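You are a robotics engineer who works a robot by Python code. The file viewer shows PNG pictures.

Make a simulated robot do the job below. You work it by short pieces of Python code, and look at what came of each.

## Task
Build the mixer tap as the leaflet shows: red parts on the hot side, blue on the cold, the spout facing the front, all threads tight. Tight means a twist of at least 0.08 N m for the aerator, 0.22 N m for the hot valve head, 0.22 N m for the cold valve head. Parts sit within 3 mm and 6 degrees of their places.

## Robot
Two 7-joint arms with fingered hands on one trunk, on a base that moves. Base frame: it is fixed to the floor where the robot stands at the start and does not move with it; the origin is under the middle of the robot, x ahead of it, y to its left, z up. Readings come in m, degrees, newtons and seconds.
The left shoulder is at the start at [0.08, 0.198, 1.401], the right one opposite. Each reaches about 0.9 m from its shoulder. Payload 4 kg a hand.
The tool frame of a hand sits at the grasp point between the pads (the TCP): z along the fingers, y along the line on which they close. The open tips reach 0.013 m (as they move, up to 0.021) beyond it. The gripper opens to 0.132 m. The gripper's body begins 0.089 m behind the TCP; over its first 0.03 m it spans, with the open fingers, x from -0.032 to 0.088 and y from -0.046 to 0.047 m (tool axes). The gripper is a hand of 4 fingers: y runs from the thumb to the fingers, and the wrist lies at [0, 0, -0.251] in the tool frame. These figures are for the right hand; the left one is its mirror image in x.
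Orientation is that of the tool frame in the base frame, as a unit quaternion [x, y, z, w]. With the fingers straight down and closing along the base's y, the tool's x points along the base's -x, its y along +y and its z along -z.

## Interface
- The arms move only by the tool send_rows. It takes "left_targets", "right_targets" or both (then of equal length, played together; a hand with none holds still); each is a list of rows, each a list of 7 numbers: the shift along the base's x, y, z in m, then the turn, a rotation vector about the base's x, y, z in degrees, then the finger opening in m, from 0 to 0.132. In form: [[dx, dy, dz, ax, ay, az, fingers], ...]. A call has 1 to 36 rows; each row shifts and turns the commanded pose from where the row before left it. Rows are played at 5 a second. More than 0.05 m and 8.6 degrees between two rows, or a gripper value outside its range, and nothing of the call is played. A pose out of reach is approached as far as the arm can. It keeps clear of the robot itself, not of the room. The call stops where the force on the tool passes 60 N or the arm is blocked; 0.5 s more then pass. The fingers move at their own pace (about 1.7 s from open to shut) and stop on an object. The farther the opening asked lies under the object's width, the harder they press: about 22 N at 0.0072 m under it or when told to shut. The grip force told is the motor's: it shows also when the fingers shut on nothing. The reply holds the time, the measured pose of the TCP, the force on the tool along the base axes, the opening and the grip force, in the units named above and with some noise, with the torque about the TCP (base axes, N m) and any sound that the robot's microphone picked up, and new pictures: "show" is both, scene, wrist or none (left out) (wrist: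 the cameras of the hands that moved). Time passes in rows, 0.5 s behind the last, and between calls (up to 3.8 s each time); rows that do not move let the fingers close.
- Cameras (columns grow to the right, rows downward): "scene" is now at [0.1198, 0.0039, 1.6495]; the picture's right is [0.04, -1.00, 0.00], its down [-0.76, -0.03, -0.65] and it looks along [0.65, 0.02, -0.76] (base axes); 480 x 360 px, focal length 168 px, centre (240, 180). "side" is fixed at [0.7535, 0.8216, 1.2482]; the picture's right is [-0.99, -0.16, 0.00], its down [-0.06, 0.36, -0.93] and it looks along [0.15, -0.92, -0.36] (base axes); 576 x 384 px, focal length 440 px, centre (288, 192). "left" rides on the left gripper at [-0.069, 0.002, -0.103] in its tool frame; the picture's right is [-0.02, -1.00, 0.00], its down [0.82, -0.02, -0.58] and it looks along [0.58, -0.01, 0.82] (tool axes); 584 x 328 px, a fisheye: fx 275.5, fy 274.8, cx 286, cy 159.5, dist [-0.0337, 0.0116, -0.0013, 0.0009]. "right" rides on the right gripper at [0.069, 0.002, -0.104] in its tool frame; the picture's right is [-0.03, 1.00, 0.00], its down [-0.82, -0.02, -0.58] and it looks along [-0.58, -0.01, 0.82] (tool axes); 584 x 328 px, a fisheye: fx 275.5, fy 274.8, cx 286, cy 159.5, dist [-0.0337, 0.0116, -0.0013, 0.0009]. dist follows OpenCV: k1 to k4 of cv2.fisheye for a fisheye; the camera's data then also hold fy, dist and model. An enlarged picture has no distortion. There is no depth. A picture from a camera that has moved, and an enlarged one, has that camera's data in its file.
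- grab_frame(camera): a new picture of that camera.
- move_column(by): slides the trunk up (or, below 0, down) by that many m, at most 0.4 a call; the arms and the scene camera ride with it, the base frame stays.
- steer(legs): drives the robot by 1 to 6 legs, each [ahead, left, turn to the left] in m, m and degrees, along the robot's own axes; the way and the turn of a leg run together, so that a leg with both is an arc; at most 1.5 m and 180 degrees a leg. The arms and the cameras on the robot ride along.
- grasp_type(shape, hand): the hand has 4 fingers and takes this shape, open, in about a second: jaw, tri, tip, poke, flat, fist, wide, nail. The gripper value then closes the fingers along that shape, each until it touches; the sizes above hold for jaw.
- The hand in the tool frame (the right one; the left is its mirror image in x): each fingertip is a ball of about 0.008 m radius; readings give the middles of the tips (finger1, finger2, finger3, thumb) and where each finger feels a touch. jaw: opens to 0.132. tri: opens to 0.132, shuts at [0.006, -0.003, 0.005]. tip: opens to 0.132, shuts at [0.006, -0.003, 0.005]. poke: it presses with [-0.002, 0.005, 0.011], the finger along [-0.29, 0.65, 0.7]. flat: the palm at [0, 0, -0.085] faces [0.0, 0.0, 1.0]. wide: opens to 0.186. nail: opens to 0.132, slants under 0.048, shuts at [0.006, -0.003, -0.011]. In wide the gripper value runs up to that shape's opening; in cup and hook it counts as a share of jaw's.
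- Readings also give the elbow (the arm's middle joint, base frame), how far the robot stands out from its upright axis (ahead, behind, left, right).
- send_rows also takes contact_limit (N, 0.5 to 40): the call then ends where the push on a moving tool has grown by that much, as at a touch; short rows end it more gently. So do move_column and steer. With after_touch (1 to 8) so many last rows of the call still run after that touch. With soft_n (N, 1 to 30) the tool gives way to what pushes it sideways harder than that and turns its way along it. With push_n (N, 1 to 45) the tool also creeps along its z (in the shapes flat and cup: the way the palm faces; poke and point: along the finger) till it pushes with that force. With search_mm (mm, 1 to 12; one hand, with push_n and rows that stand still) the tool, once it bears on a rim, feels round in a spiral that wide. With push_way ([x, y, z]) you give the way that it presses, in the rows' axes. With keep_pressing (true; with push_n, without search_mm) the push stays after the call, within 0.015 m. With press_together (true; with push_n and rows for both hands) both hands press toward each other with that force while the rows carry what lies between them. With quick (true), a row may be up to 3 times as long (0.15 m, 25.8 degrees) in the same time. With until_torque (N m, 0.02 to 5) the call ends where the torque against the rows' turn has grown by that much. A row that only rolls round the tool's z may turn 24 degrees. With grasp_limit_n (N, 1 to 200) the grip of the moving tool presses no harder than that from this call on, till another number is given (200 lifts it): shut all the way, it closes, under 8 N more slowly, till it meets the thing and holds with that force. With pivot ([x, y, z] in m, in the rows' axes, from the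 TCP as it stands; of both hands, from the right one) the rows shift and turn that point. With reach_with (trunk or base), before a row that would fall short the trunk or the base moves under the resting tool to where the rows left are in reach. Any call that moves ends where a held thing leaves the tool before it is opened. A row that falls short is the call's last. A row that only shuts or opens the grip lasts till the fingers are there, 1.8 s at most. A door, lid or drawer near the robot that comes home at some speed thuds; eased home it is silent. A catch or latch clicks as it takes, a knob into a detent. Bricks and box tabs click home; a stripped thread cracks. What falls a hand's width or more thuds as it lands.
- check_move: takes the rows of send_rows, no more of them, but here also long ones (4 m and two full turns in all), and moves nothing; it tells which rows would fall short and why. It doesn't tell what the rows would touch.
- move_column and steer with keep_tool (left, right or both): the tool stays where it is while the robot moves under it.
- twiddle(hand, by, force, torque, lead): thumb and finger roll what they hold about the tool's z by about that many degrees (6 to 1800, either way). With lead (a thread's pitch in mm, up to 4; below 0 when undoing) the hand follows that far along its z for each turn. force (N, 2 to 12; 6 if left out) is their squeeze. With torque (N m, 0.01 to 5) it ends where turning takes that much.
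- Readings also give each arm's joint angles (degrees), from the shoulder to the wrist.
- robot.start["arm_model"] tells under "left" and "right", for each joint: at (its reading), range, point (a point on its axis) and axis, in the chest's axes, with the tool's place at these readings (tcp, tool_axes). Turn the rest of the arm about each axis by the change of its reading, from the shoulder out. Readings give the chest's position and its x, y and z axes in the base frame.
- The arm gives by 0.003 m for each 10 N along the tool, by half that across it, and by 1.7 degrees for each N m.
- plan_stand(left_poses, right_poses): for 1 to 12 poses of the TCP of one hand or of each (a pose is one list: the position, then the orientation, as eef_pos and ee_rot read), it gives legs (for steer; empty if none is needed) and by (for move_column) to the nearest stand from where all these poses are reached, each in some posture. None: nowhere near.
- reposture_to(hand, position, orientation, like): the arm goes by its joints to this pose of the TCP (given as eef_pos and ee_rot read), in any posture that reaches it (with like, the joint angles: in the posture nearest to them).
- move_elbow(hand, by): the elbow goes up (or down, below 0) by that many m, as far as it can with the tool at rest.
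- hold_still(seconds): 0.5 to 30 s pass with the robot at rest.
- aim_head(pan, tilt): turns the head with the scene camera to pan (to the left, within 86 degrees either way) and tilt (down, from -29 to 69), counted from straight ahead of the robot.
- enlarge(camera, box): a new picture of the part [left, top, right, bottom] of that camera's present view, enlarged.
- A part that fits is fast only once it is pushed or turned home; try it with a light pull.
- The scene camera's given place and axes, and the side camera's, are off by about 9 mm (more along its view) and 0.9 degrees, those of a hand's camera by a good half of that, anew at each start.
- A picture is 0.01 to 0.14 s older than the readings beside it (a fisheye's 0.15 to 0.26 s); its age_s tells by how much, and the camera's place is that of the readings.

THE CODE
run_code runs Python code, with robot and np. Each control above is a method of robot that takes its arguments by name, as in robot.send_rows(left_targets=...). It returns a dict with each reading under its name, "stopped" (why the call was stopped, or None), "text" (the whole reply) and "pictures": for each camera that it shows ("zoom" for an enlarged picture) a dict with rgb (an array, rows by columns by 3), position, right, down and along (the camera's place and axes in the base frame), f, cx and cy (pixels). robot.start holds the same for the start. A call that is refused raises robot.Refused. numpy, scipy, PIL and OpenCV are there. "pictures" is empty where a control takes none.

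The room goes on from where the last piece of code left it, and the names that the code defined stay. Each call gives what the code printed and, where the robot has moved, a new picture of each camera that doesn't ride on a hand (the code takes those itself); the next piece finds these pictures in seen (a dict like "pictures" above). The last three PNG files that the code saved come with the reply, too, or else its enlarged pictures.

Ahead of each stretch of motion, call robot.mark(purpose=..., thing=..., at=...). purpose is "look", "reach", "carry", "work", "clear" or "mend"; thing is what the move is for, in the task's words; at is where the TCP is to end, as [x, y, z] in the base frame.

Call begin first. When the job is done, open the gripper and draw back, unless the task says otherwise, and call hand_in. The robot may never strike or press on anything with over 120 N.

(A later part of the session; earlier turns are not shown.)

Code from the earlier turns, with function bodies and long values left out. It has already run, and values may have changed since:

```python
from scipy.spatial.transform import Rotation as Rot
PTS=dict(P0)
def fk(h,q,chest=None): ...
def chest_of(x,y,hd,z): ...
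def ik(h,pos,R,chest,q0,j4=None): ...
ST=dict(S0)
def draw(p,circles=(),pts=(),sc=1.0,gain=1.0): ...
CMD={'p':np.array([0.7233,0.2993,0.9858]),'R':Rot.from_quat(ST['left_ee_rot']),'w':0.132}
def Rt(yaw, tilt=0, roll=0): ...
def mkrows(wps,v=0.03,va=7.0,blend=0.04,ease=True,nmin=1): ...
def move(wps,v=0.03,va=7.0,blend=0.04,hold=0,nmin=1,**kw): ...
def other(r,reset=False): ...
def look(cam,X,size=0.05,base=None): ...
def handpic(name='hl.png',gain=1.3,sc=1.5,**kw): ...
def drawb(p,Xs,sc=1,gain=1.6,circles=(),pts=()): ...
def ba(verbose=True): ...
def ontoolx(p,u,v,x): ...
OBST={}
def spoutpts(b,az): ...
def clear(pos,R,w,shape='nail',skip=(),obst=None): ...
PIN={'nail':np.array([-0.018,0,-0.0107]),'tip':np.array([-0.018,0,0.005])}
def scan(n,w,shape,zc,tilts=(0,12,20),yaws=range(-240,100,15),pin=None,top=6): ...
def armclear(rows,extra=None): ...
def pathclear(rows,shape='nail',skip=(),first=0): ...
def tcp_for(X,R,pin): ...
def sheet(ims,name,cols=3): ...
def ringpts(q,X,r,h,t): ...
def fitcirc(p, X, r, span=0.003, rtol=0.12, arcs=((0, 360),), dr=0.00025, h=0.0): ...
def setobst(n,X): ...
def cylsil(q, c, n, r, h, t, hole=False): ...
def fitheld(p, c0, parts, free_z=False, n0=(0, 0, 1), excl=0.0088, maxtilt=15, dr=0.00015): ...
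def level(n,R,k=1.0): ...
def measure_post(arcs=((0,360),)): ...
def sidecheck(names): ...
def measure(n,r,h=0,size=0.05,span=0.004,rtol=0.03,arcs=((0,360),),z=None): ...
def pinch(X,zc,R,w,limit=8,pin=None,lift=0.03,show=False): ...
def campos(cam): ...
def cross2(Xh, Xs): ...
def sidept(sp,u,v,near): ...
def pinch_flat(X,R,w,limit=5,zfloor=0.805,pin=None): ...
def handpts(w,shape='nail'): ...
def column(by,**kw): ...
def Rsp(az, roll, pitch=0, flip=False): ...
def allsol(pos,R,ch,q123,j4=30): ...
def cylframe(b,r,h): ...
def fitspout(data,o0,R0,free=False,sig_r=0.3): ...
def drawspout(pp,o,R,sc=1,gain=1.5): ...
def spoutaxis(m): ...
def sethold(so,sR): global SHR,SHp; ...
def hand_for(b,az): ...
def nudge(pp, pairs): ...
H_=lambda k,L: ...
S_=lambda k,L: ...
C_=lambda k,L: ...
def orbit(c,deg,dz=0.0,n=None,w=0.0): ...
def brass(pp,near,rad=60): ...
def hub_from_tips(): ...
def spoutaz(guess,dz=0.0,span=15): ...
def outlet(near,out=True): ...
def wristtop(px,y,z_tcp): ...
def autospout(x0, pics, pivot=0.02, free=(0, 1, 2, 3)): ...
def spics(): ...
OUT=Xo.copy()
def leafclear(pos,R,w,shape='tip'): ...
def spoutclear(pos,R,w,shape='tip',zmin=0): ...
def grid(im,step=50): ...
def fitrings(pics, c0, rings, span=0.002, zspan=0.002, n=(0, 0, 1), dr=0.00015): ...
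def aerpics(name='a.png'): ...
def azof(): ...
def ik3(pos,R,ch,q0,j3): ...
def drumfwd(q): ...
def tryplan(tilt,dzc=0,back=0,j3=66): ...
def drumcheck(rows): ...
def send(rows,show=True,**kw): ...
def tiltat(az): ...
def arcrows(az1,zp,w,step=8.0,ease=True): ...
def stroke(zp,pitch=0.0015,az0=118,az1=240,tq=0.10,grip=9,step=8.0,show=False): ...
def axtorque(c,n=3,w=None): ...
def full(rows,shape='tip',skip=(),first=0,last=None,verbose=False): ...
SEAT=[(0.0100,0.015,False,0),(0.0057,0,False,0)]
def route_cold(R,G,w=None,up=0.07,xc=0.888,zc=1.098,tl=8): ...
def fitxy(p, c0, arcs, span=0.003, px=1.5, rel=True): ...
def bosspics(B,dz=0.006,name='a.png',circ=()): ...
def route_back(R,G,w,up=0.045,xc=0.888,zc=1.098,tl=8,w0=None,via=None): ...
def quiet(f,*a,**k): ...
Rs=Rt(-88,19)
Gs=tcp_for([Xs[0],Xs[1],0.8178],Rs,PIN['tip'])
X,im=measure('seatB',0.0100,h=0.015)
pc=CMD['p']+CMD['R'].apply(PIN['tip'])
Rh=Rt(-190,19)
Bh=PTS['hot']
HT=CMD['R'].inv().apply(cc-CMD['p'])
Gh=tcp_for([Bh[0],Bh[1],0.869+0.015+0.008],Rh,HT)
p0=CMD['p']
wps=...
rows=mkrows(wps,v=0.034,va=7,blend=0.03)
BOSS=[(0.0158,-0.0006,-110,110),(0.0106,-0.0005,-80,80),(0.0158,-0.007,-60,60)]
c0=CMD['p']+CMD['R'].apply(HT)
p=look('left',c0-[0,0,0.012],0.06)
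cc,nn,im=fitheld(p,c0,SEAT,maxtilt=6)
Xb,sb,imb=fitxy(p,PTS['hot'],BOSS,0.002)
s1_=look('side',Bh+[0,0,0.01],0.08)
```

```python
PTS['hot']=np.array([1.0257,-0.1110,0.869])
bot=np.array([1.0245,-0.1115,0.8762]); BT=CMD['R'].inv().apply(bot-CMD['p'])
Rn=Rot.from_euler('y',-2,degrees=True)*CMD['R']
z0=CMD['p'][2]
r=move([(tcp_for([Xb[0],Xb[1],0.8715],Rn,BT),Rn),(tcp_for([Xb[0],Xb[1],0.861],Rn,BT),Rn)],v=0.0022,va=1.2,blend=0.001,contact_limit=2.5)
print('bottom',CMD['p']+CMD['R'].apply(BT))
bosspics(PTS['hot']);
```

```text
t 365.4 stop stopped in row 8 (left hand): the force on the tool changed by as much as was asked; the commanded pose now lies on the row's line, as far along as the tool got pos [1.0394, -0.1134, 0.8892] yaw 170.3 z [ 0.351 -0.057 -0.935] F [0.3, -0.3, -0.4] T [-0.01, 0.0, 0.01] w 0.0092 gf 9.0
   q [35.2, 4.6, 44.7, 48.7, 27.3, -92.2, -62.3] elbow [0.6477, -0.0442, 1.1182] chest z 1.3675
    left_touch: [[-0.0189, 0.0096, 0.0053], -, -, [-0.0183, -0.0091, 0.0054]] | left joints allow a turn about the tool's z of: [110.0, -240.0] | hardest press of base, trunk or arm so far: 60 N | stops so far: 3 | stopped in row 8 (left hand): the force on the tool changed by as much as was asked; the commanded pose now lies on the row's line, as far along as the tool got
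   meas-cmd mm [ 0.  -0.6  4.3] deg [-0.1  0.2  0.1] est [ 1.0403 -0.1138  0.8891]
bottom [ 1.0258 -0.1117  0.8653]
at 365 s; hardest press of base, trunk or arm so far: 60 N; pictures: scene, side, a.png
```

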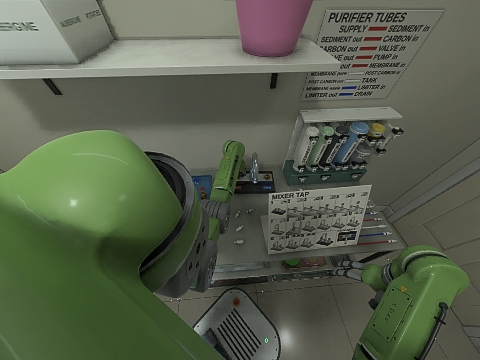

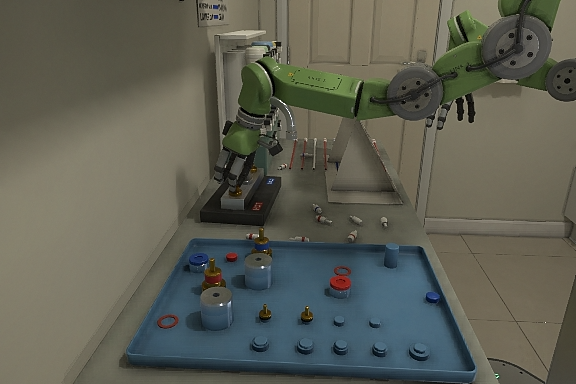

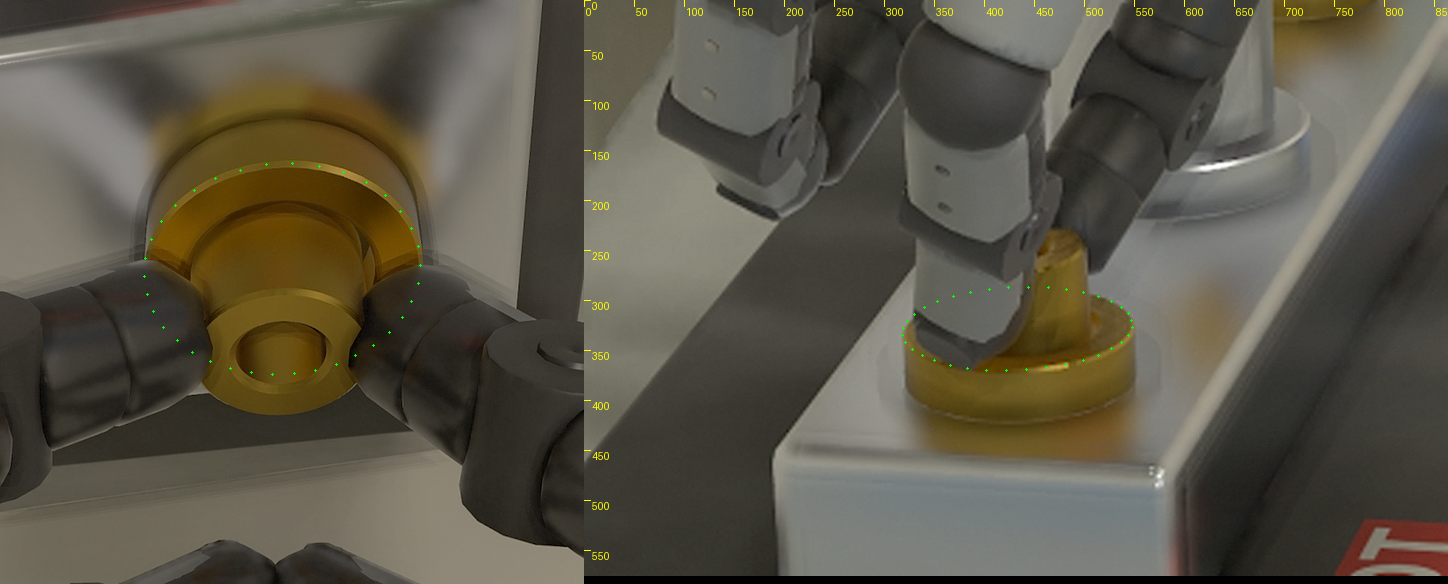

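```python
robot.mark(purpose='clear',thing='brass seat (hot side)',at=[float(x) for x in CMD['p']+[0,0,0.02]])
r=send([[0,0.0002,0,0,0,0,0.030]])
bosspics(PTS['hot'],circ=[(np.array([1.0257,-0.111,0.8767]),0.01,(255,0,0))]);
OBST['tap_hot']=[(1.0257,-0.111,0.016,0.869),(1.0257,-0.111,0.01,0.877)]
scan('fibB',0.042,'nail',0.8138,tilts=(0,6,12),yaws=range(-270,40,15))
scan('fibA',0.042,'nail',0.8138,tilts=(0,6,12),yaws=range(-270,40,15))
```

```text
t 367.4 stop None pos [1.0389, -0.1119, 0.8905] yaw 170.3 z [ 0.351 -0.055 -0.935] F [-0.3, -0.1, -0.4] T [0.02, 0.01, -0.01] w 0.031 gf 0.1
   q [35.2, 4.2, 45.1, 49.1, 27.4, -92.4, -62.3] elbow [0.6467, -0.0463, 1.1161] chest z 1.3675
    left joints allow a turn about the tool's z of: [110.0, -240.0] | hardest press of base, trunk or arm so far: 60 N | stops so far: 3
   meas-cmd mm [-0.4  1.8  1.4] deg [ 0.  -0.1  0. ] est [ 1.04   -0.1126  0.8898]
fibB tilt 0 -270:10 -255:18 -240:13 -225:7 -210:5 -195:-6 -180:-8 -165:-7 -150:-14 -135:-14 -120:-3 -105:8 -90:16 -75:5 -60:-5 -45:-15 -30:-14 -15:-6 0:-8 15:-4 30:8
fibB tilt 6 -270:12 -255:19 -240:15 -225:10 -210:3 -195:-7 -180:-8 -165:-6 -150:-12 -135:-12 -120:-2 -105:8 -90:17 -75:6 -60:-5 -45:-12 -30:-11 -15:-5 0:-9 15:-5 30:6
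fibB tilt 12 -270:14 -255:20 -240:16 -225:13 -210:2 -195:-8 -180:-8 -165:-7 -150:-10 -135:-10 -120:-2 -105:9 -90:17 -75:6 -60:-4 -45:-10 -30:-9 -15:-4 0:-9 15:-6 30:4
fibA tilt 0 -270:-11 -255:-12 -240:-8 -225:-7 -210:-4 -195:-1 -180:-10 -165:-6 -150:0 -135:-5 -120:-8 -105:-9 -90:-11 -75:-12 -60:-13 -45:-22 -30:-14 -15:-1 0:10 15:10 30:2
fibA tilt 6 -270:-9 -255:-13 -240:-9 -225:-7 -210:-3 -195:-1 -180:-8 -165:-6 -150:0 -135:-4 -120:-7 -105:-9 -90:-13 -75:-12 -60:-14 -45:-20 -30:-12 -15:-1 0:10 15:12 30:1
fibA tilt 12 -270:-11 -255:-13 -240:-12 -225:-7 -210:-3 -195:-1 -180:-5 -165:-4 -150:0 -135:-4 -120:-7 -105:-9 -90:-14 -75:-12 -60:-14 -45:-19 -30:-11 -15:0 0:10 15:12 30:-0
at 367 s; hardest press of base, trunk or arm so far: 60 N; pictures: scene, side, a.png
```

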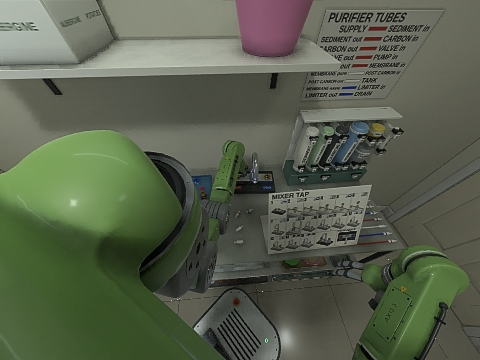

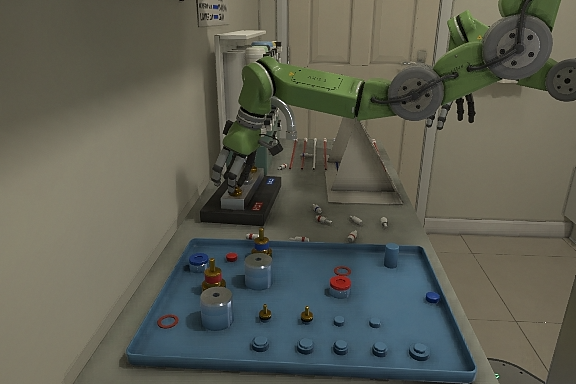

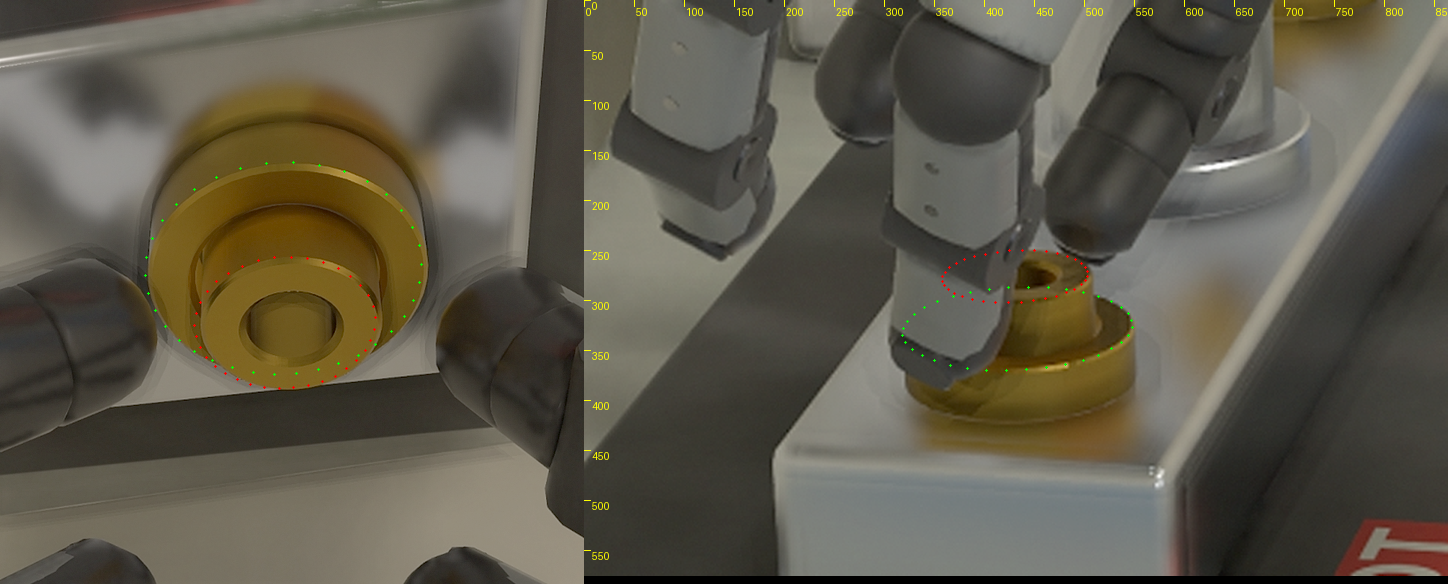

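```python
for n_,b in (('hot',PTS['hot']),('cold',PTS['cold'])):
    for t in (2,10):
        print(n_,t,' '.join('%d:%.0f'%(y,1000*spoutclear(tcp_for([b[0],b[1],0.878],Rt(y,t),PIN['nail']),Rt(y,t),0.036,'nail')) for y in range(-270,61,15)))
scan('fibA',0.040,'nail',0.8138,tilts=(2,),yaws=range(-10,30,5))
Rf=Rt(8,2); Xf=PTS['fibA'].copy(); Gf=tcp_for([Xf[0],Xf[1],0.8138],Rf,PIN['nail'])
x,y,hd=ST['robot x, y, heading']
for cz in (1.26,1.245,1.23,1.215):
    ch=chest_of(x,y,hd,cz); q,e1,e2=ik('left',Gf-[0,0,0.004],Rf,ch,np.array([74,60,10,15,10,-90,100.])); pts=fk('left',q,ch)[2]; print(cz,np.round(q),round(e1,1),round(e2,1),'reach %.3f'%np.linalg.norm(pts[5]-pts[1]))
print(ST['right_eef_pos'],ST['stands out'])
```

```text
hot 2 -270:9 -255:8 -240:11 -225:-2 -210:-9 -195:-1 -180:1 -165:3 -150:15 -135:23 -120:8 -105:-2 -90:-1 -75:-2 -60:8 -45:22 -30:16 -15:4 0:1 15:1 30:-9 45:-3 60:10
hot 10 -270:23 -255:22 -240:13 -225:2 -210:-5 -195:-1 -180:1 -165:0 -150:10 -135:19 -120:5 -105:-12 -90:-15 -75:-13 -60:5 -45:22 -30:11 -15:1 0:1 15:-0 30:-5 45:1 60:12
cold 2 -270:-1 -255:-2 -240:8 -225:22 -210:16 -195:4 -180:0 -165:0 -150:-9 -135:-3 -120:10 -105:9 -90:9 -75:8 -60:11 -45:-2 -30:-10 -15:-1 0:0 15:3 30:15 45:24 60:9
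cold 10 -270:-15 -255:-13 -240:4 -225:19 -210:10 -195:0 -180:0 -165:-0 -150:-5 -135:1 -120:12 -105:21 -90:23 -75:22 -60:12 -45:1 -30:-5 -15:-1 0:1 15:-0 30:9 45:22 60:6
fibA tilt 2 -10:2 -5:6 0:9 5:10 10:11 15:11 20:9 25:5
1.26 [ 75.  71. -12.  19.  28. -95.  97.] 0.9 0.1 reach 0.647
1.245 [ 75.  65.   3.  10.  28. -96.  97.] 0.0 0.0 reach 0.644
1.23 [ 75.  62.  12.   5.  29. -98.  98.] 0.0 0.0 reach 0.639
1.215 [ 75.  61.  18.   2.  30. -99.  99.] 0.0 0.0 reach 0.635
[0.4852, -0.5136, 0.9656] [0.586, 0.275, 0.58, 0.275]
at 367 s; hardest press of base, trunk or arm so far: 60 N; pictures: none, as the robot has not moved
```

```python
Rf=Rt(9,1.5); Gf=tcp_for([Xf[0],Xf[1],0.8138],Rf,PIN['nail'])
p0=CMD['p']
rows=mkrows([(p0+[-0.003,0.004,0.04],CMD['R']),(np.array([0.995,0.03,0.975]),Rt(-140,10))],v=0.03,va=7.5,blend=0.025); full(rows)
robot.mark(purpose='reach',thing='fibre washer',at=[float(x) for x in Gf])
r=send(rows)
print(spoutclear(CMD['p'],CMD['R'],0.132,'nail'))
r=robot.grasp_type(shape='nail',hand='left'); CMD['w']=0.132; other(r)
DZ=-0.137
rows=mkrows([(np.array([1.0,0.16,0.985]),Rt(-65,5),0.040),(Gf+[0,0,0.04-DZ],Rf,0.040)],v=0.03,va=8,blend=0.03); full(rows,'nail')
print(robot.check_move(left_targets=rows)['text'])
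```

```text
rows 10 | hand: obst 9 (tap_hot,0) spout 16 leaf 190 | arm: spout 63 leaf 127 shelf 141 | trunk: back 107 drum 118 elbow 259 | reach 522 | q [  47    1   66   42   37 -124  -11]
t 369.9 stop None pos [0.9939, 0.0288, 0.9755] yaw -140.2 z [ 0.134  0.11  -0.985] F [-0.1, 1.0, -0.4] T [0.02, 0.0, -0.02] w 0.031 gf 0.1
   q [47.3, 1.0, 65.9, 40.4, 36.6, -123.3, -11.1] elbow [0.6552, -0.0102, 1.1678] chest z 1.3678
    left joints allow a turn about the tool's z of: [170.0, -190.0] | hardest press of base, trunk or arm so far: 60 N | stops so far: 3
   meas-cmd mm [-0.3 -0.7 -0.4] deg [ 0.  -0.  -0.1] est [0.9948 0.0296 0.9748]
0.11776353121563135
t 370.8 stop None pos [0.9939, 0.0292, 0.9752] yaw -140.3 z [ 0.135  0.112 -0.984] F [0.2, -0.3, 0.3] T [0.0, 0.01, 0.0] w 0.1222 gf 0.1
   q [47.3, 1.0, 65.8, 40.5, 36.6, -123.2, -11.3] elbow [0.6552, -0.0102, 1.1678] chest z 1.3678
    hardest press of base, trunk or arm so far: 60 N | stops so far: 3
   meas-cmd mm [-0.2 -0.  -0.5] est [0.9948 0.0296 0.9746]
rows 21 | hand: obst 114 (headB,2) spout 135 leaf 243 | arm: spout 189 leaf 205 shelf 126 | trunk: back 111 drum 124 elbow 275 | reach 622 | q [  75   53   31    3   34 -108  103]
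every row is in reach
left fingertips at the last pose, as now bent (base frame): [[1.014, 0.363, 0.977], [0.978, 0.358, 0.978], [1.001, 0.212, 0.977], [1.038, 0.217, 0.976]]
at 371 s; hardest press of base, trunk or arm so far: 60 N; pictures: scene, side
```

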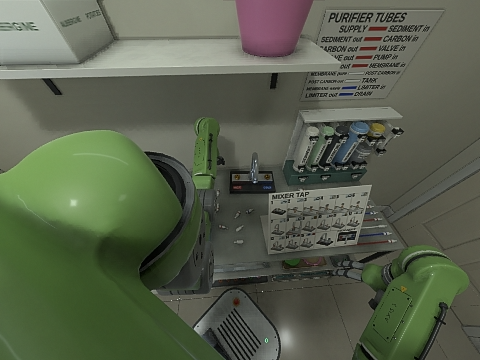

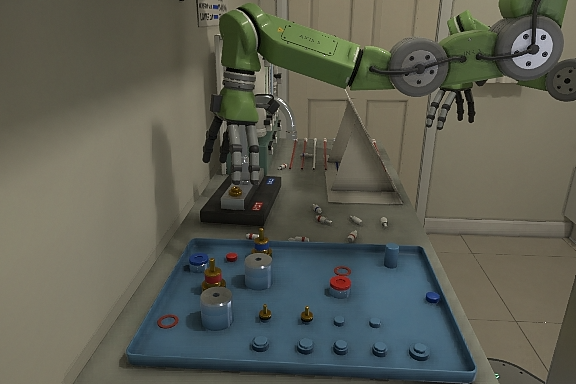

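```python
r=send(rows)
RP=np.array(ST['right_eef_pos']); RR=Rot.from_quat(ST['right_ee_rot']); tr_=RP+RR.apply(np.array(ST['right_fingertips'])); print(tr_)
c2_=look('scene',[0.58,-0.5,0.8],0.6); b_=robot.grab_frame(camera='right')['pictures']['right']; b_['cam']='right'
pts=[t*[1,1,0]+[0,0,0.80] for t in tr_]
sheet([draw(c2_,[],pts,1.5,1.4),draw(b_,[],pts,1.5,1.4)],'a.png',2)
```

```text
t 375.6 stop None pos [1.0079, 0.2893, 0.9805] yaw 8.9 z [-0.034 -0.005 -0.999] F [0.4, 0.0, 0.0] T [0.03, -0.01, -0.01] w 0.0399 gf 0.1
   q [75.3, 54.6, 29.9, 2.5, 33.7, -107.6, 103.1] elbow [0.753, 0.1397, 1.2835] chest z 1.3646
    left joints allow a turn about the tool's z of: [280.0, -70.0] | hardest press of base, trunk or arm so far: 60 N | stops so far: 3
   meas-cmd mm [-0.3  2.6  0.1] deg [-0.   0.4  0. ] est [1.0079 0.2887 0.9806]
[[ 0.5245 -0.4488  0.9598]
 [ 0.5502 -0.4741  0.9601]
 [ 0.4453 -0.5792  0.9608]
 [ 0.4207 -0.5534  0.9609]]
at 376 s; hardest press of base, trunk or arm so far: 60 N; pictures: scene, side, a.png
```

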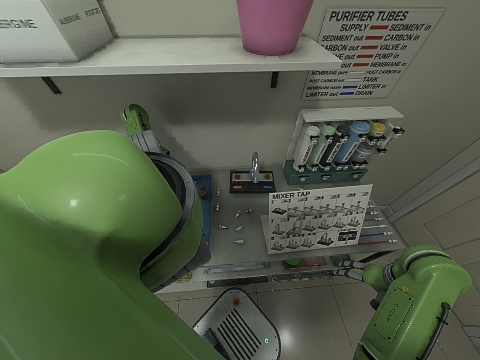

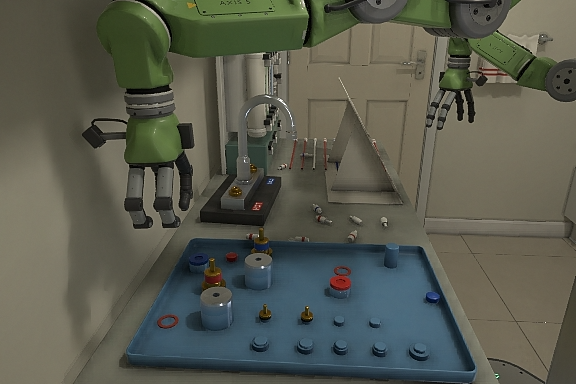

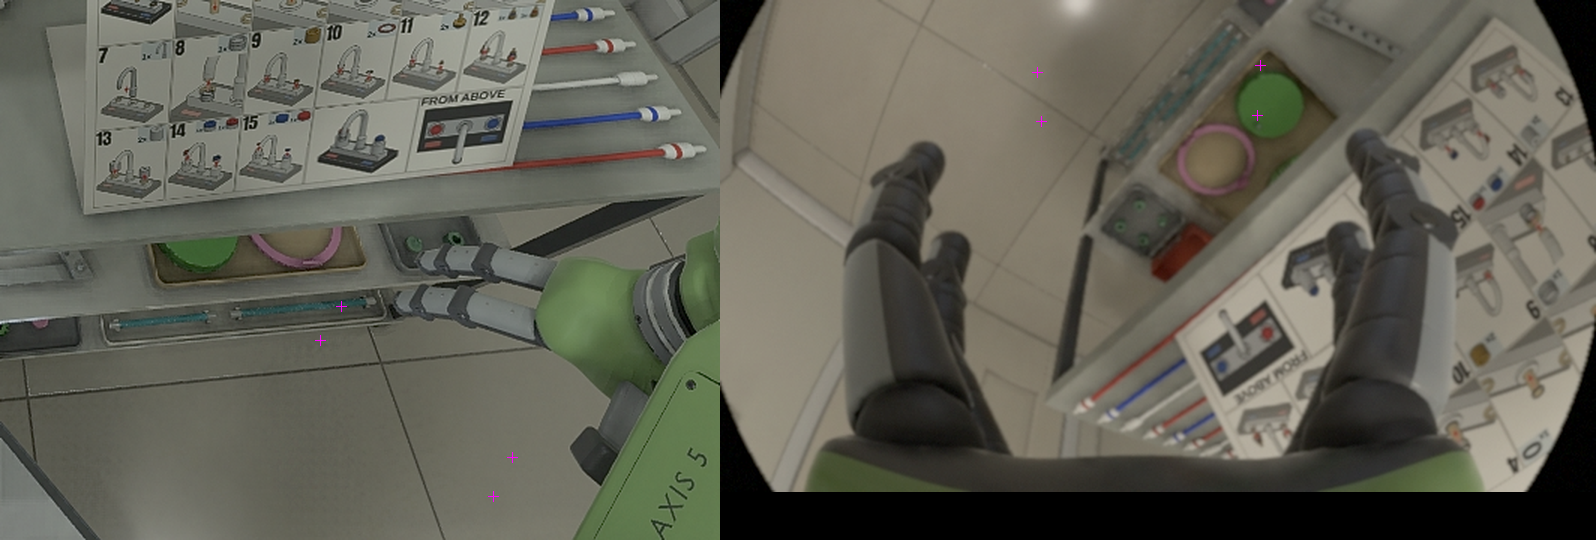

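```python
print(min(clear(CMD['p']+[0,0,dz],CMD['R'],0.040,'nail',('fibA',))[0] for dz in np.linspace(0,-0.178,30)))
r=column(-0.137)
X,im=measure('fibA',0.016,h=0.002,size=0.06)
sheet([handpic(None,sc=1.3),im],'a.png',3)
```

```text
(np.float64(0.010959800922864032), 'headR')
t 377.7 stop None pos [1.0064, 0.2896, 0.844] yaw 8.8 z [-0.032 -0.002 -0.999] F [-0.6, -0.3, 0.0] T [-0.03, 0.03, 0.01] w 0.0399 gf 0.0
   q [75.3, 54.0, 29.5, 4.0, 33.8, -108.0, 103.2] elbow [0.7544, 0.1356, 1.1478] chest z 1.2303
    hardest press of base, trunk or arm so far: 60 N | stops so far: 3
   meas-cmd mm [-1.1  0.8  0.8] est [1.007  0.2893 0.8443]
fibA [1.024  0.289  0.8074] [-2.2 -1.1  0. ] r 0.0158 s 5.7
at 378 s; hardest press of base, trunk or arm so far: 60 N; pictures: scene, side, a.png
```

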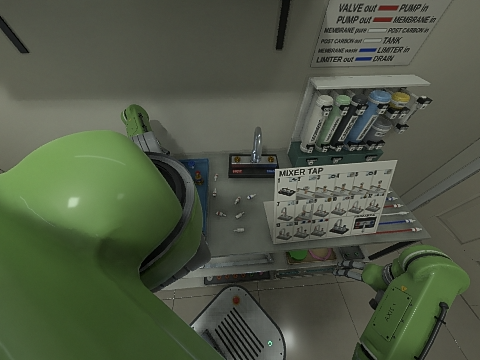

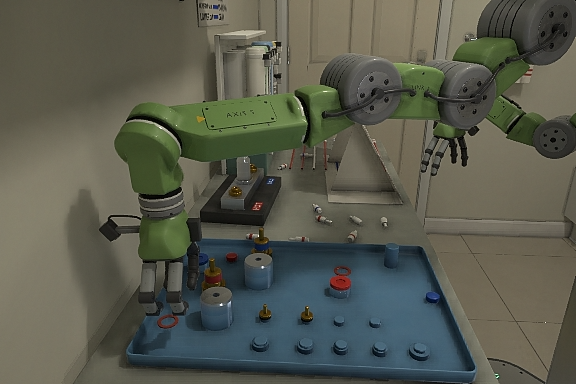

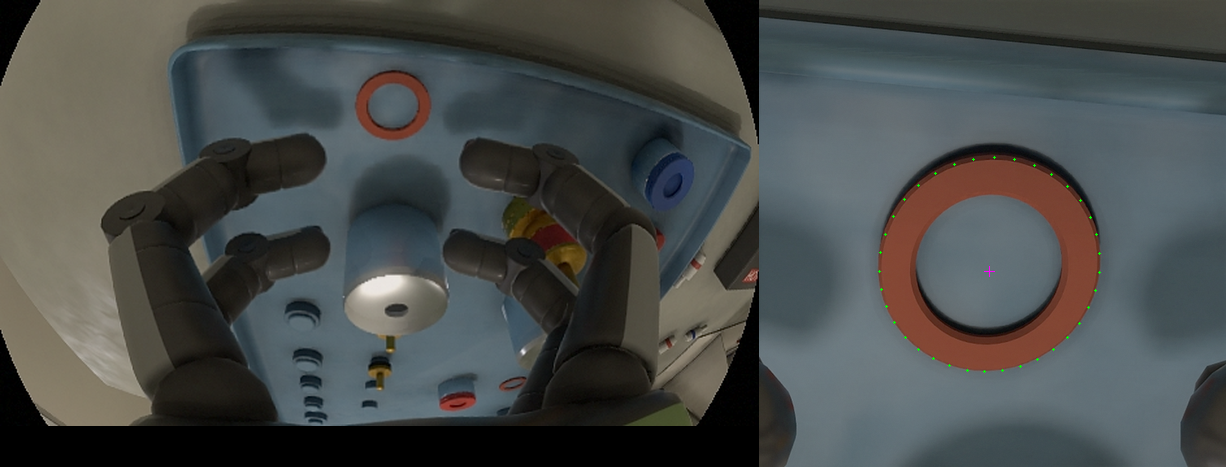

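```python
setobst('fibA',X)
Xa,ima=measure('shroudA',0.0235,h=0.047,size=0.09)
s1_=look('side',np.array([0.99,0.26,0.825]),0.16)
for w in (0.04,0.02,0.0): print(w,clear(tcp_for([X[0]+0.0005,X[1],0.8138],Rf,PIN['nail']),Rf,w,'nail',('fibA',))[:3])
sheet([ima,draw(s1_,[(Xa,0.0235),(X,0.0158),(PTS['shroudA'],0.0235,(255,0,0))],[PTS['headR']],1.5,1.4)],'a.png',2)
```

```text
shroudA [0.9505 0.2738 0.8534] [-0.2 -0.6  0. ] r 0.0232 s 4.0
0.04 [(np.float64(0.008378420376153247), 'headR'), (np.float64(0.014401670310124536), 'shroudA'), (np.float64(0.019979190276056217), 'wall')]
0.02 [(np.float64(0.009823197848404283), 'shroudA'), (np.float64(0.011020697730809636), 'headR'), (np.float64(0.02066868841352908), 'wall')]
0.0 [(np.float64(0.007023410448928418), 'shroudA'), (np.float64(0.015780752481985835), 'headR'), (np.float64(0.02130659066682539), 'wall')]
at 378 s; hardest press of base, trunk or arm so far: 60 N; pictures: a.png
```

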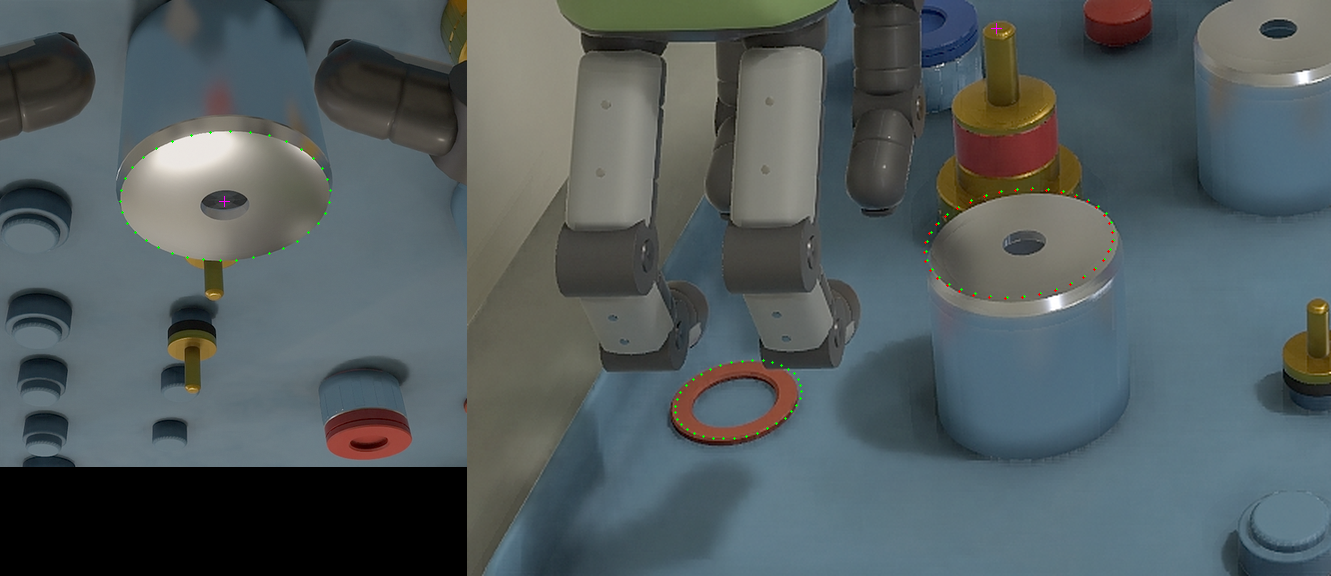

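```python
OBST['shroudA']=[(0.9505,0.274,0.0245,0.8534)]; OBST['shroudB']=[(0.9107,0.160,0.0245,0.8531)]
Xp_=X+[0.0005,0,0]
ok=pinch_flat(Xp_,Rf,0.040,limit=5)
pc=CMD['p']+CMD['R'].apply(PIN['nail'])
FIB=[(0.0158,0.002,False,0),(0.0108,0.002,True,0)]
p=look('left',np.array([X[0],X[1],0.807]),0.06); cc,nn,im=fitheld(p,np.array([pc[0],pc[1],0.8072]),FIB,maxtilt=6); print(cc,cc-pc)
sheet([im,draw(look('side',cc,0.08),[],[],1.5,1.4)],'a.png')
```

```text
t 381.3 stop stopped in row 5 (left hand): the force on the tool changed by as much as was asked; the commanded pose now lies on the row's line, as far along as the tool got pos [1.0071, 0.287, 0.8023] yaw 8.8 z [-0.024 -0.002 -1.   ] F [-0.7, 0.8, 1.4] T [0.03, -0.03, -0.03] w 0.0398 gf 0.0
   q [75.1, 52.6, 20.3, 14.3, 33.6, -107.0, 102.9] elbow [0.7495, 0.1364, 1.1073] chest z 1.2232
    left_touch: [[-0.0229, 0.0226, -0.0028], -, -, -] | left joints allow a turn about the tool's z of: [280.0, -70.0] | hardest press of base, trunk or arm so far: 60 N | stops so far: 3 | stopped in row 5 (left hand): the force on the tool changed by as much as was asked; the commanded pose now lies on the row's line, as far along as the tool got
   meas-cmd mm [1.  1.4 2.7] deg [ 0.1 -0.1 -0.1] est [1.0074 0.2875 0.8023]
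t 383.2 stop None pos [1.0058, 0.2854, 0.8006] yaw 8.8 z [-0.024 -0.004 -1.   ] F [0.0, -0.3, 4.1] T [-0.02, -0.07, -0.03] w 0.0128 gf 4.9
   q [75.1, 52.1, 20.7, 14.4, 33.6, -107.0, 102.9] elbow [0.7495, 0.1347, 1.1048] chest z 1.2232
    left_mean force: [0.0, -0.04, 3.12] | left_touch: [[-0.0209, 0.0153, -0.0037], -, -, [-0.0188, -0.017, -0.0035]] | left joints allow a turn about the tool's z of: [280.0, -70.0] | hardest press of base, trunk or arm so far: 60 N | stops so far: 3
   meas-cmd mm [-1.2 -1.5 -1.6] deg [-0.1 -0.1 -0. ] est [1.0062 0.286  0.8007]
[[-0.0179, 0.0195, -0.0115], [0.0179, 0.0071, -0.0112], [0.0176, -0.008, -0.0105], [-0.0178, -0.0207, -0.0115]]
held c(tool mm) [-17.31  -1.68  -6.93] axis tilt [0.2 0.2] score 5.5
[1.0237 0.287  0.8072] [-0.0005 -0.0018 -0.0037]
at 383 s; hardest press of base, trunk or arm so far: 60 N; pictures: scene, side, a.png
```

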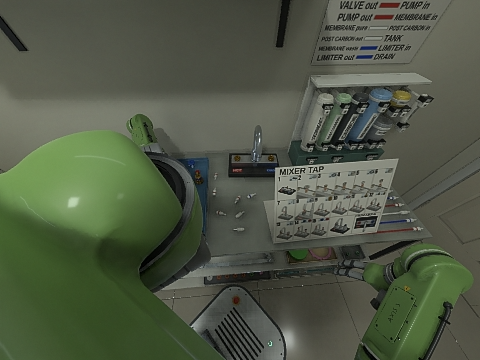

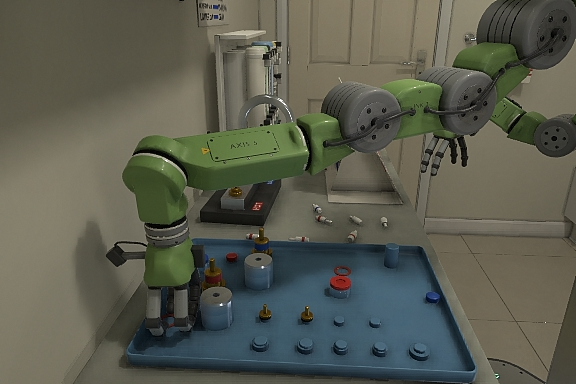

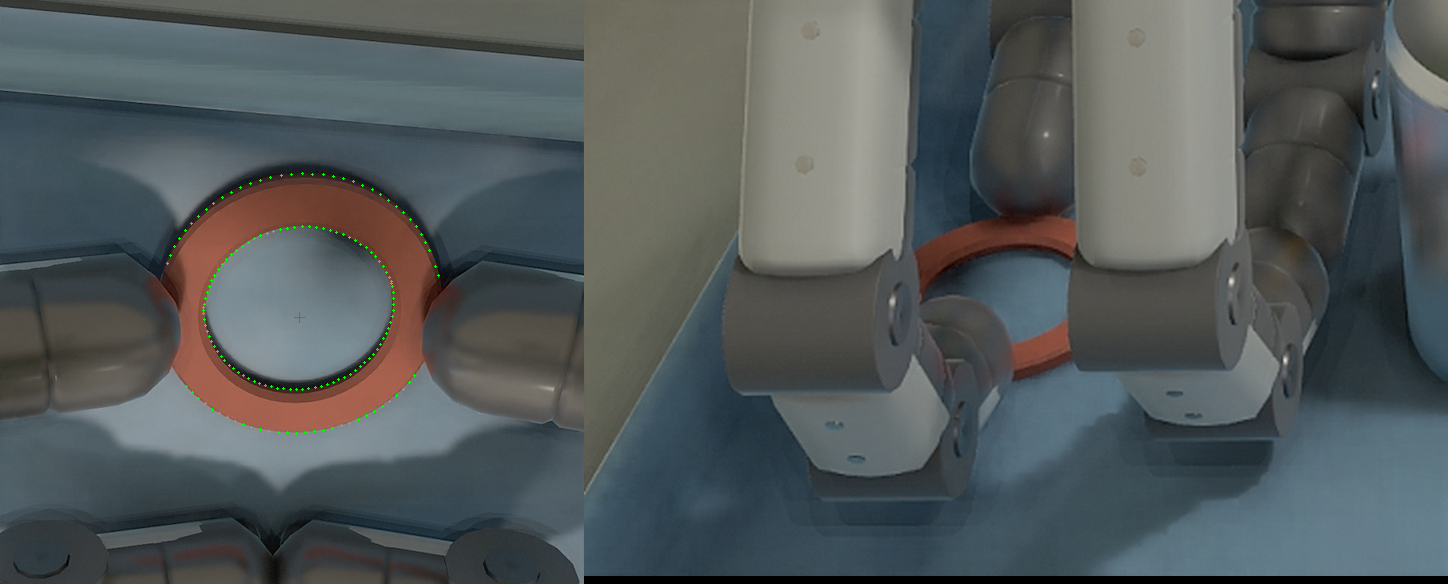

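```python
Rh=Rt(-45,1.5); Bh=PTS['hot']
robot.mark(purpose='carry',thing='fibre washer (hot side)',at=[float(x) for x in tcp_for(Bh+[0,0,0.009],Rh,PIN['nail'])])
r=send([[0,0,0.006,0,0,0,0.0],[0,0,0.008,0,0,0,0.0]],show=False); print(ST['left_touch'],ST['left_fingertips'])
if ST['left_touch'][0] is not None and abs(ST['left_fingertips'][0][1])>0.015:
    r=column(0.135)
    del OBST['fibA']
    c0=CMD['p']+CMD['R'].apply([-0.0173,-0.0012,-0.0045])
    p=look('left',c0,0.06); cc,nn,im=fitheld(p,c0,FIB,maxtilt=10); print(cc,cc-c0)
    s1_=look('side',cc,0.08)
    sheet([im,grid(draw(s1_,[(cc,0.0158)],[],1.5,1.4))],'a.png')
```

```text
[[-0.019, 0.0165, -0.0025], None, None, [-0.0168, -0.0147, -0.0036]] [[-0.0181, 0.0211, -0.0105], [0.018, 0.006, -0.0111], [0.0185, -0.006, -0.0115], [-0.0185, -0.0203, -0.01]]
t 386.3 stop None pos [1.0068, 0.2871, 0.9489] yaw 8.8 z [-0.026 -0.004 -1.   ] F [-0.7, 0.6, -0.3] T [-0.03, 0.0, -0.01] w 0.0107 gf 4.8
   q [75.1, 51.0, 22.2, 17.2, 35.9, -111.7, 105.2] elbow [0.7465, 0.1353, 1.2365] chest z 1.3577
    left_touch: [[-0.0191, 0.0162, -0.0029], -, -, [-0.0179, -0.0143, -0.0031]] | hardest press of base, trunk or arm so far: 60 N | stops so far: 3
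   meas-cmd mm [ 0.3  0.8 -1.3] est [1.0071 0.2868 0.9484]
held c(tool mm) [-17.     0.39  -4.49] axis tilt [3.5 1.3] score 7.8
[1.0239 0.2899 0.9525] [-0.0005  0.0015  0.    ]
at 386 s; hardest press of base, trunk or arm so far: 60 N; pictures: scene, side, a.png
```

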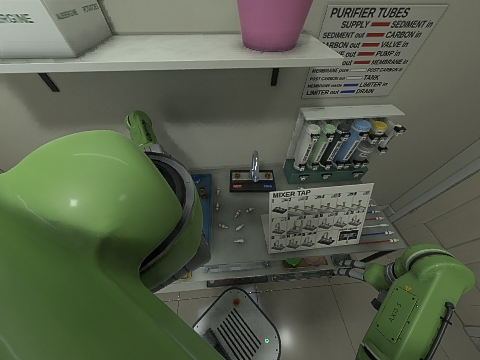

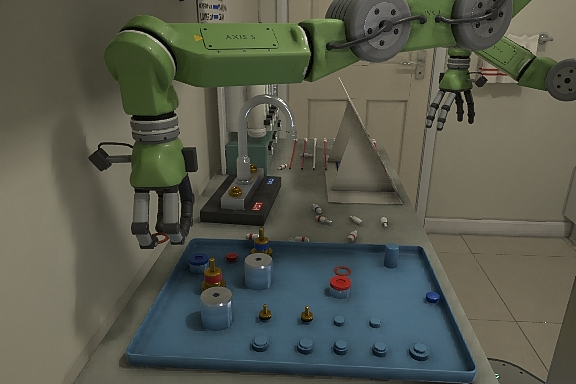

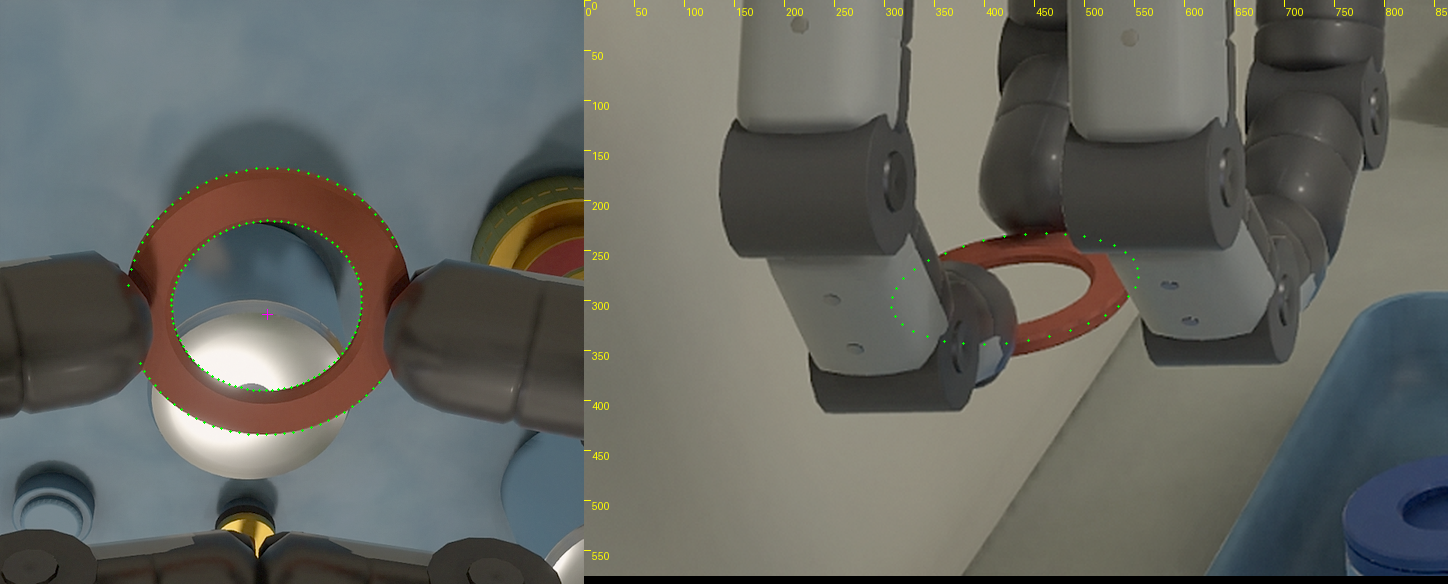

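```python
HT=CMD['R'].inv().apply(cc-CMD['p']); HNt=CMD['R'].inv().apply(nn)
Rh=Rt(-45,-1.5); Gh=tcp_for([Bh[0],Bh[1],0.886],Rh,HT)
wps=[(np.array([1.005,0.05,0.94]),Rt(-32,-1)),(Gh+[0,0.015,0.03],Rh),(Gh,Rh)]
rows=mkrows(wps,v=0.03,va=6,blend=0.025); full(rows,'nail')
r=send(rows)
c0=CMD['p']+CMD['R'].apply(HT)
p=look('left',c0-[0,0,0.008],0.065); cc,nn,im=fitheld(p,c0,FIB,n0=CMD['R'].apply(HNt),maxtilt=6); print(cc,cc-c0,nn)
s1_=look('side',Bh+[0,0,0.01],0.08)
ST_=np.array([Bh[0],Bh[1],0.8767])
sheet([im,draw(p,[(Bh,0.0158),(ST_,0.01,(255,0,0))],[],1,1.6),grid(draw(s1_,[(Bh,0.0158),(ST_,0.01,(255,0,0)),(cc,0.0158,(0,255,255))],[],1.25,1.4))],'a.png',3)
```

```text
rows 16 | hand: obst 7 (tap_hot,15) spout 23 leaf 227 | arm: spout 68 leaf 138 shelf 163 | trunk: back 133 drum 159 elbow 309 | reach 620 | q [  36   18   43   34   39 -114   91]
t 389.8 stop None pos [1.013, -0.1004, 0.8822] yaw -44.9 z [ 0.022 -0.015 -1.   ] F [-1.1, -0.5, 0.7] T [0.05, -0.02, -0.04] w 0.0107 gf 4.5
   q [36.5, 18.8, 43.1, 32.0, 37.9, -113.0, 90.8] elbow [0.704, -0.0493, 1.1504] chest z 1.3562
    left_touch: [[-0.0205, 0.0162, -0.0021], -, -, [-0.0179, -0.0152, -0.0032]] | left joints allow a turn about the tool's z of: [270.0, -90.0] | hardest press of base, trunk or arm so far: 60 N | stops so far: 3
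   meas-cmd mm [-0.1 -0.9  0.5] deg [ 0.1 -0.2  0.1] est [ 1.0134 -0.1     0.8814]
held c(tool mm) [-17.14   0.47  -4.49] axis tilt [ 3.9 -2. ] score 4.8
[ 1.0258 -0.1117  0.8864] [ 0.0002 -0.      0.    ] [ 0.0675 -0.035   0.9971]
at 390 s; hardest press of base, trunk or arm so far: 60 N; pictures: scene, side, a.png
```

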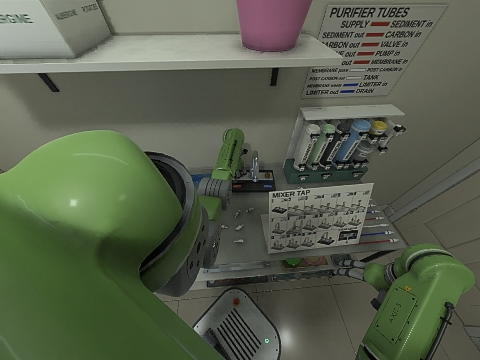

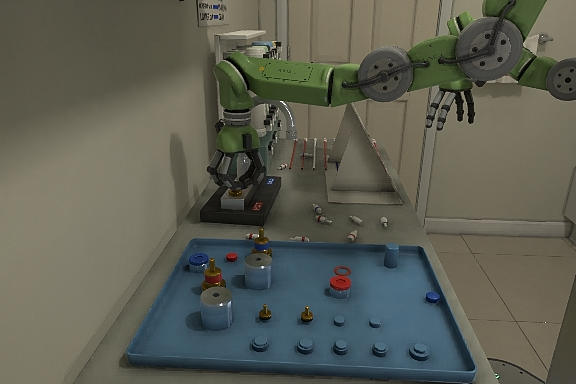

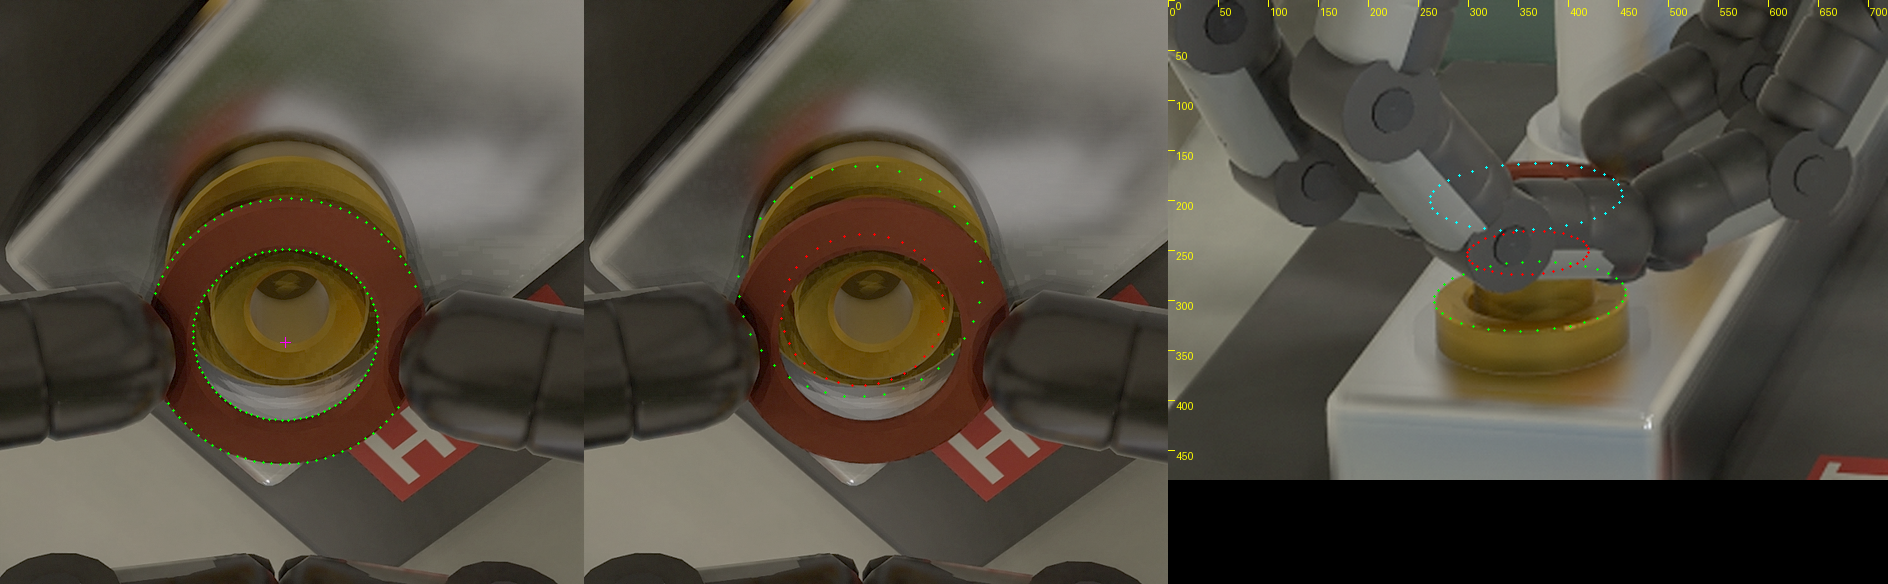

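```python
Xs_,ss,ims_=fitxy(p,ST_,[(0.0058,0,100,260),(0.0049,-0.0008,-80,80),(0.0099,-0.0005,90,270)],0.002); print(Xs_,ss,'washer',cc,'diff mm',np.round((Xs_-cc)*1000,1))
sheet([ims_],'a.png')
```

```text
[ 1.0251 -0.1123  0.8767] 5.086089590039316 washer [ 1.0258 -0.1117  0.8864] diff mm [-0.7 -0.6 -9.7]
at 390 s; hardest press of base, trunk or arm so far: 60 N; pictures: a.png
```

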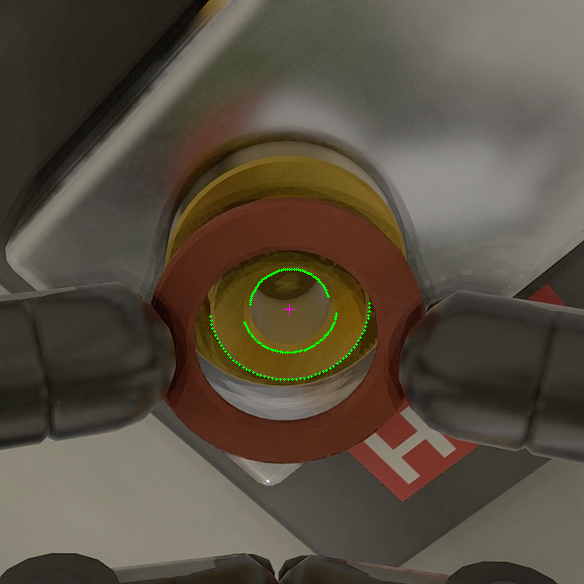

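```python
HT=CMD['R'].inv().apply(cc-CMD['p']); Rn=Rt(-45,-3)
r=move([(tcp_for([Xs_[0],Xs_[1],0.8815],Rn,HT),Rn),(tcp_for([Xs_[0],Xs_[1],0.8695],Rn,HT),Rn)],v=0.0022,va=1,blend=0.001,contact_limit=2.0)
print('washer top',CMD['p']+CMD['R'].apply(HT))
bosspics(PTS['hot']);
```

```text
t 392.0 stop stopped in row 8 (left hand): the force on the tool changed by as much as was asked; the commanded pose now lies on the row's line, as far along as the tool got pos [1.0135, -0.1013, 0.8713] yaw -44.9 z [ 0.035 -0.036 -0.999] F [-0.8, 0.6, 0.4] T [0.02, 0.0, -0.04] w 0.0107 gf 5.1
   q [36.9, 17.8, 42.3, 32.9, 37.4, -110.4, 89.1] elbow [0.6986, -0.0501, 1.1465] chest z 1.3561
    left_touch: [[-0.0185, 0.0159, -0.0033], -, -, [-0.0173, -0.015, -0.0028]] | left joints allow a turn about the tool's z of: [260.0, -90.0] | hardest press of base, trunk or arm so far: 60 N | stops so far: 3 | stopped in row 8 (left hand): the force on the tool changed by as much as was asked; the commanded pose now lies on the row's line, as far along as the tool got
   meas-cmd mm [ 1.1 -0.3  6.9] deg [0.  0.1 0.2] est [ 1.0139 -0.101   0.871 ]
washer top [ 1.0262 -0.1126  0.8763]
at 392 s; hardest press of base, trunk or arm so far: 60 N; pictures: scene, side, a.png
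```

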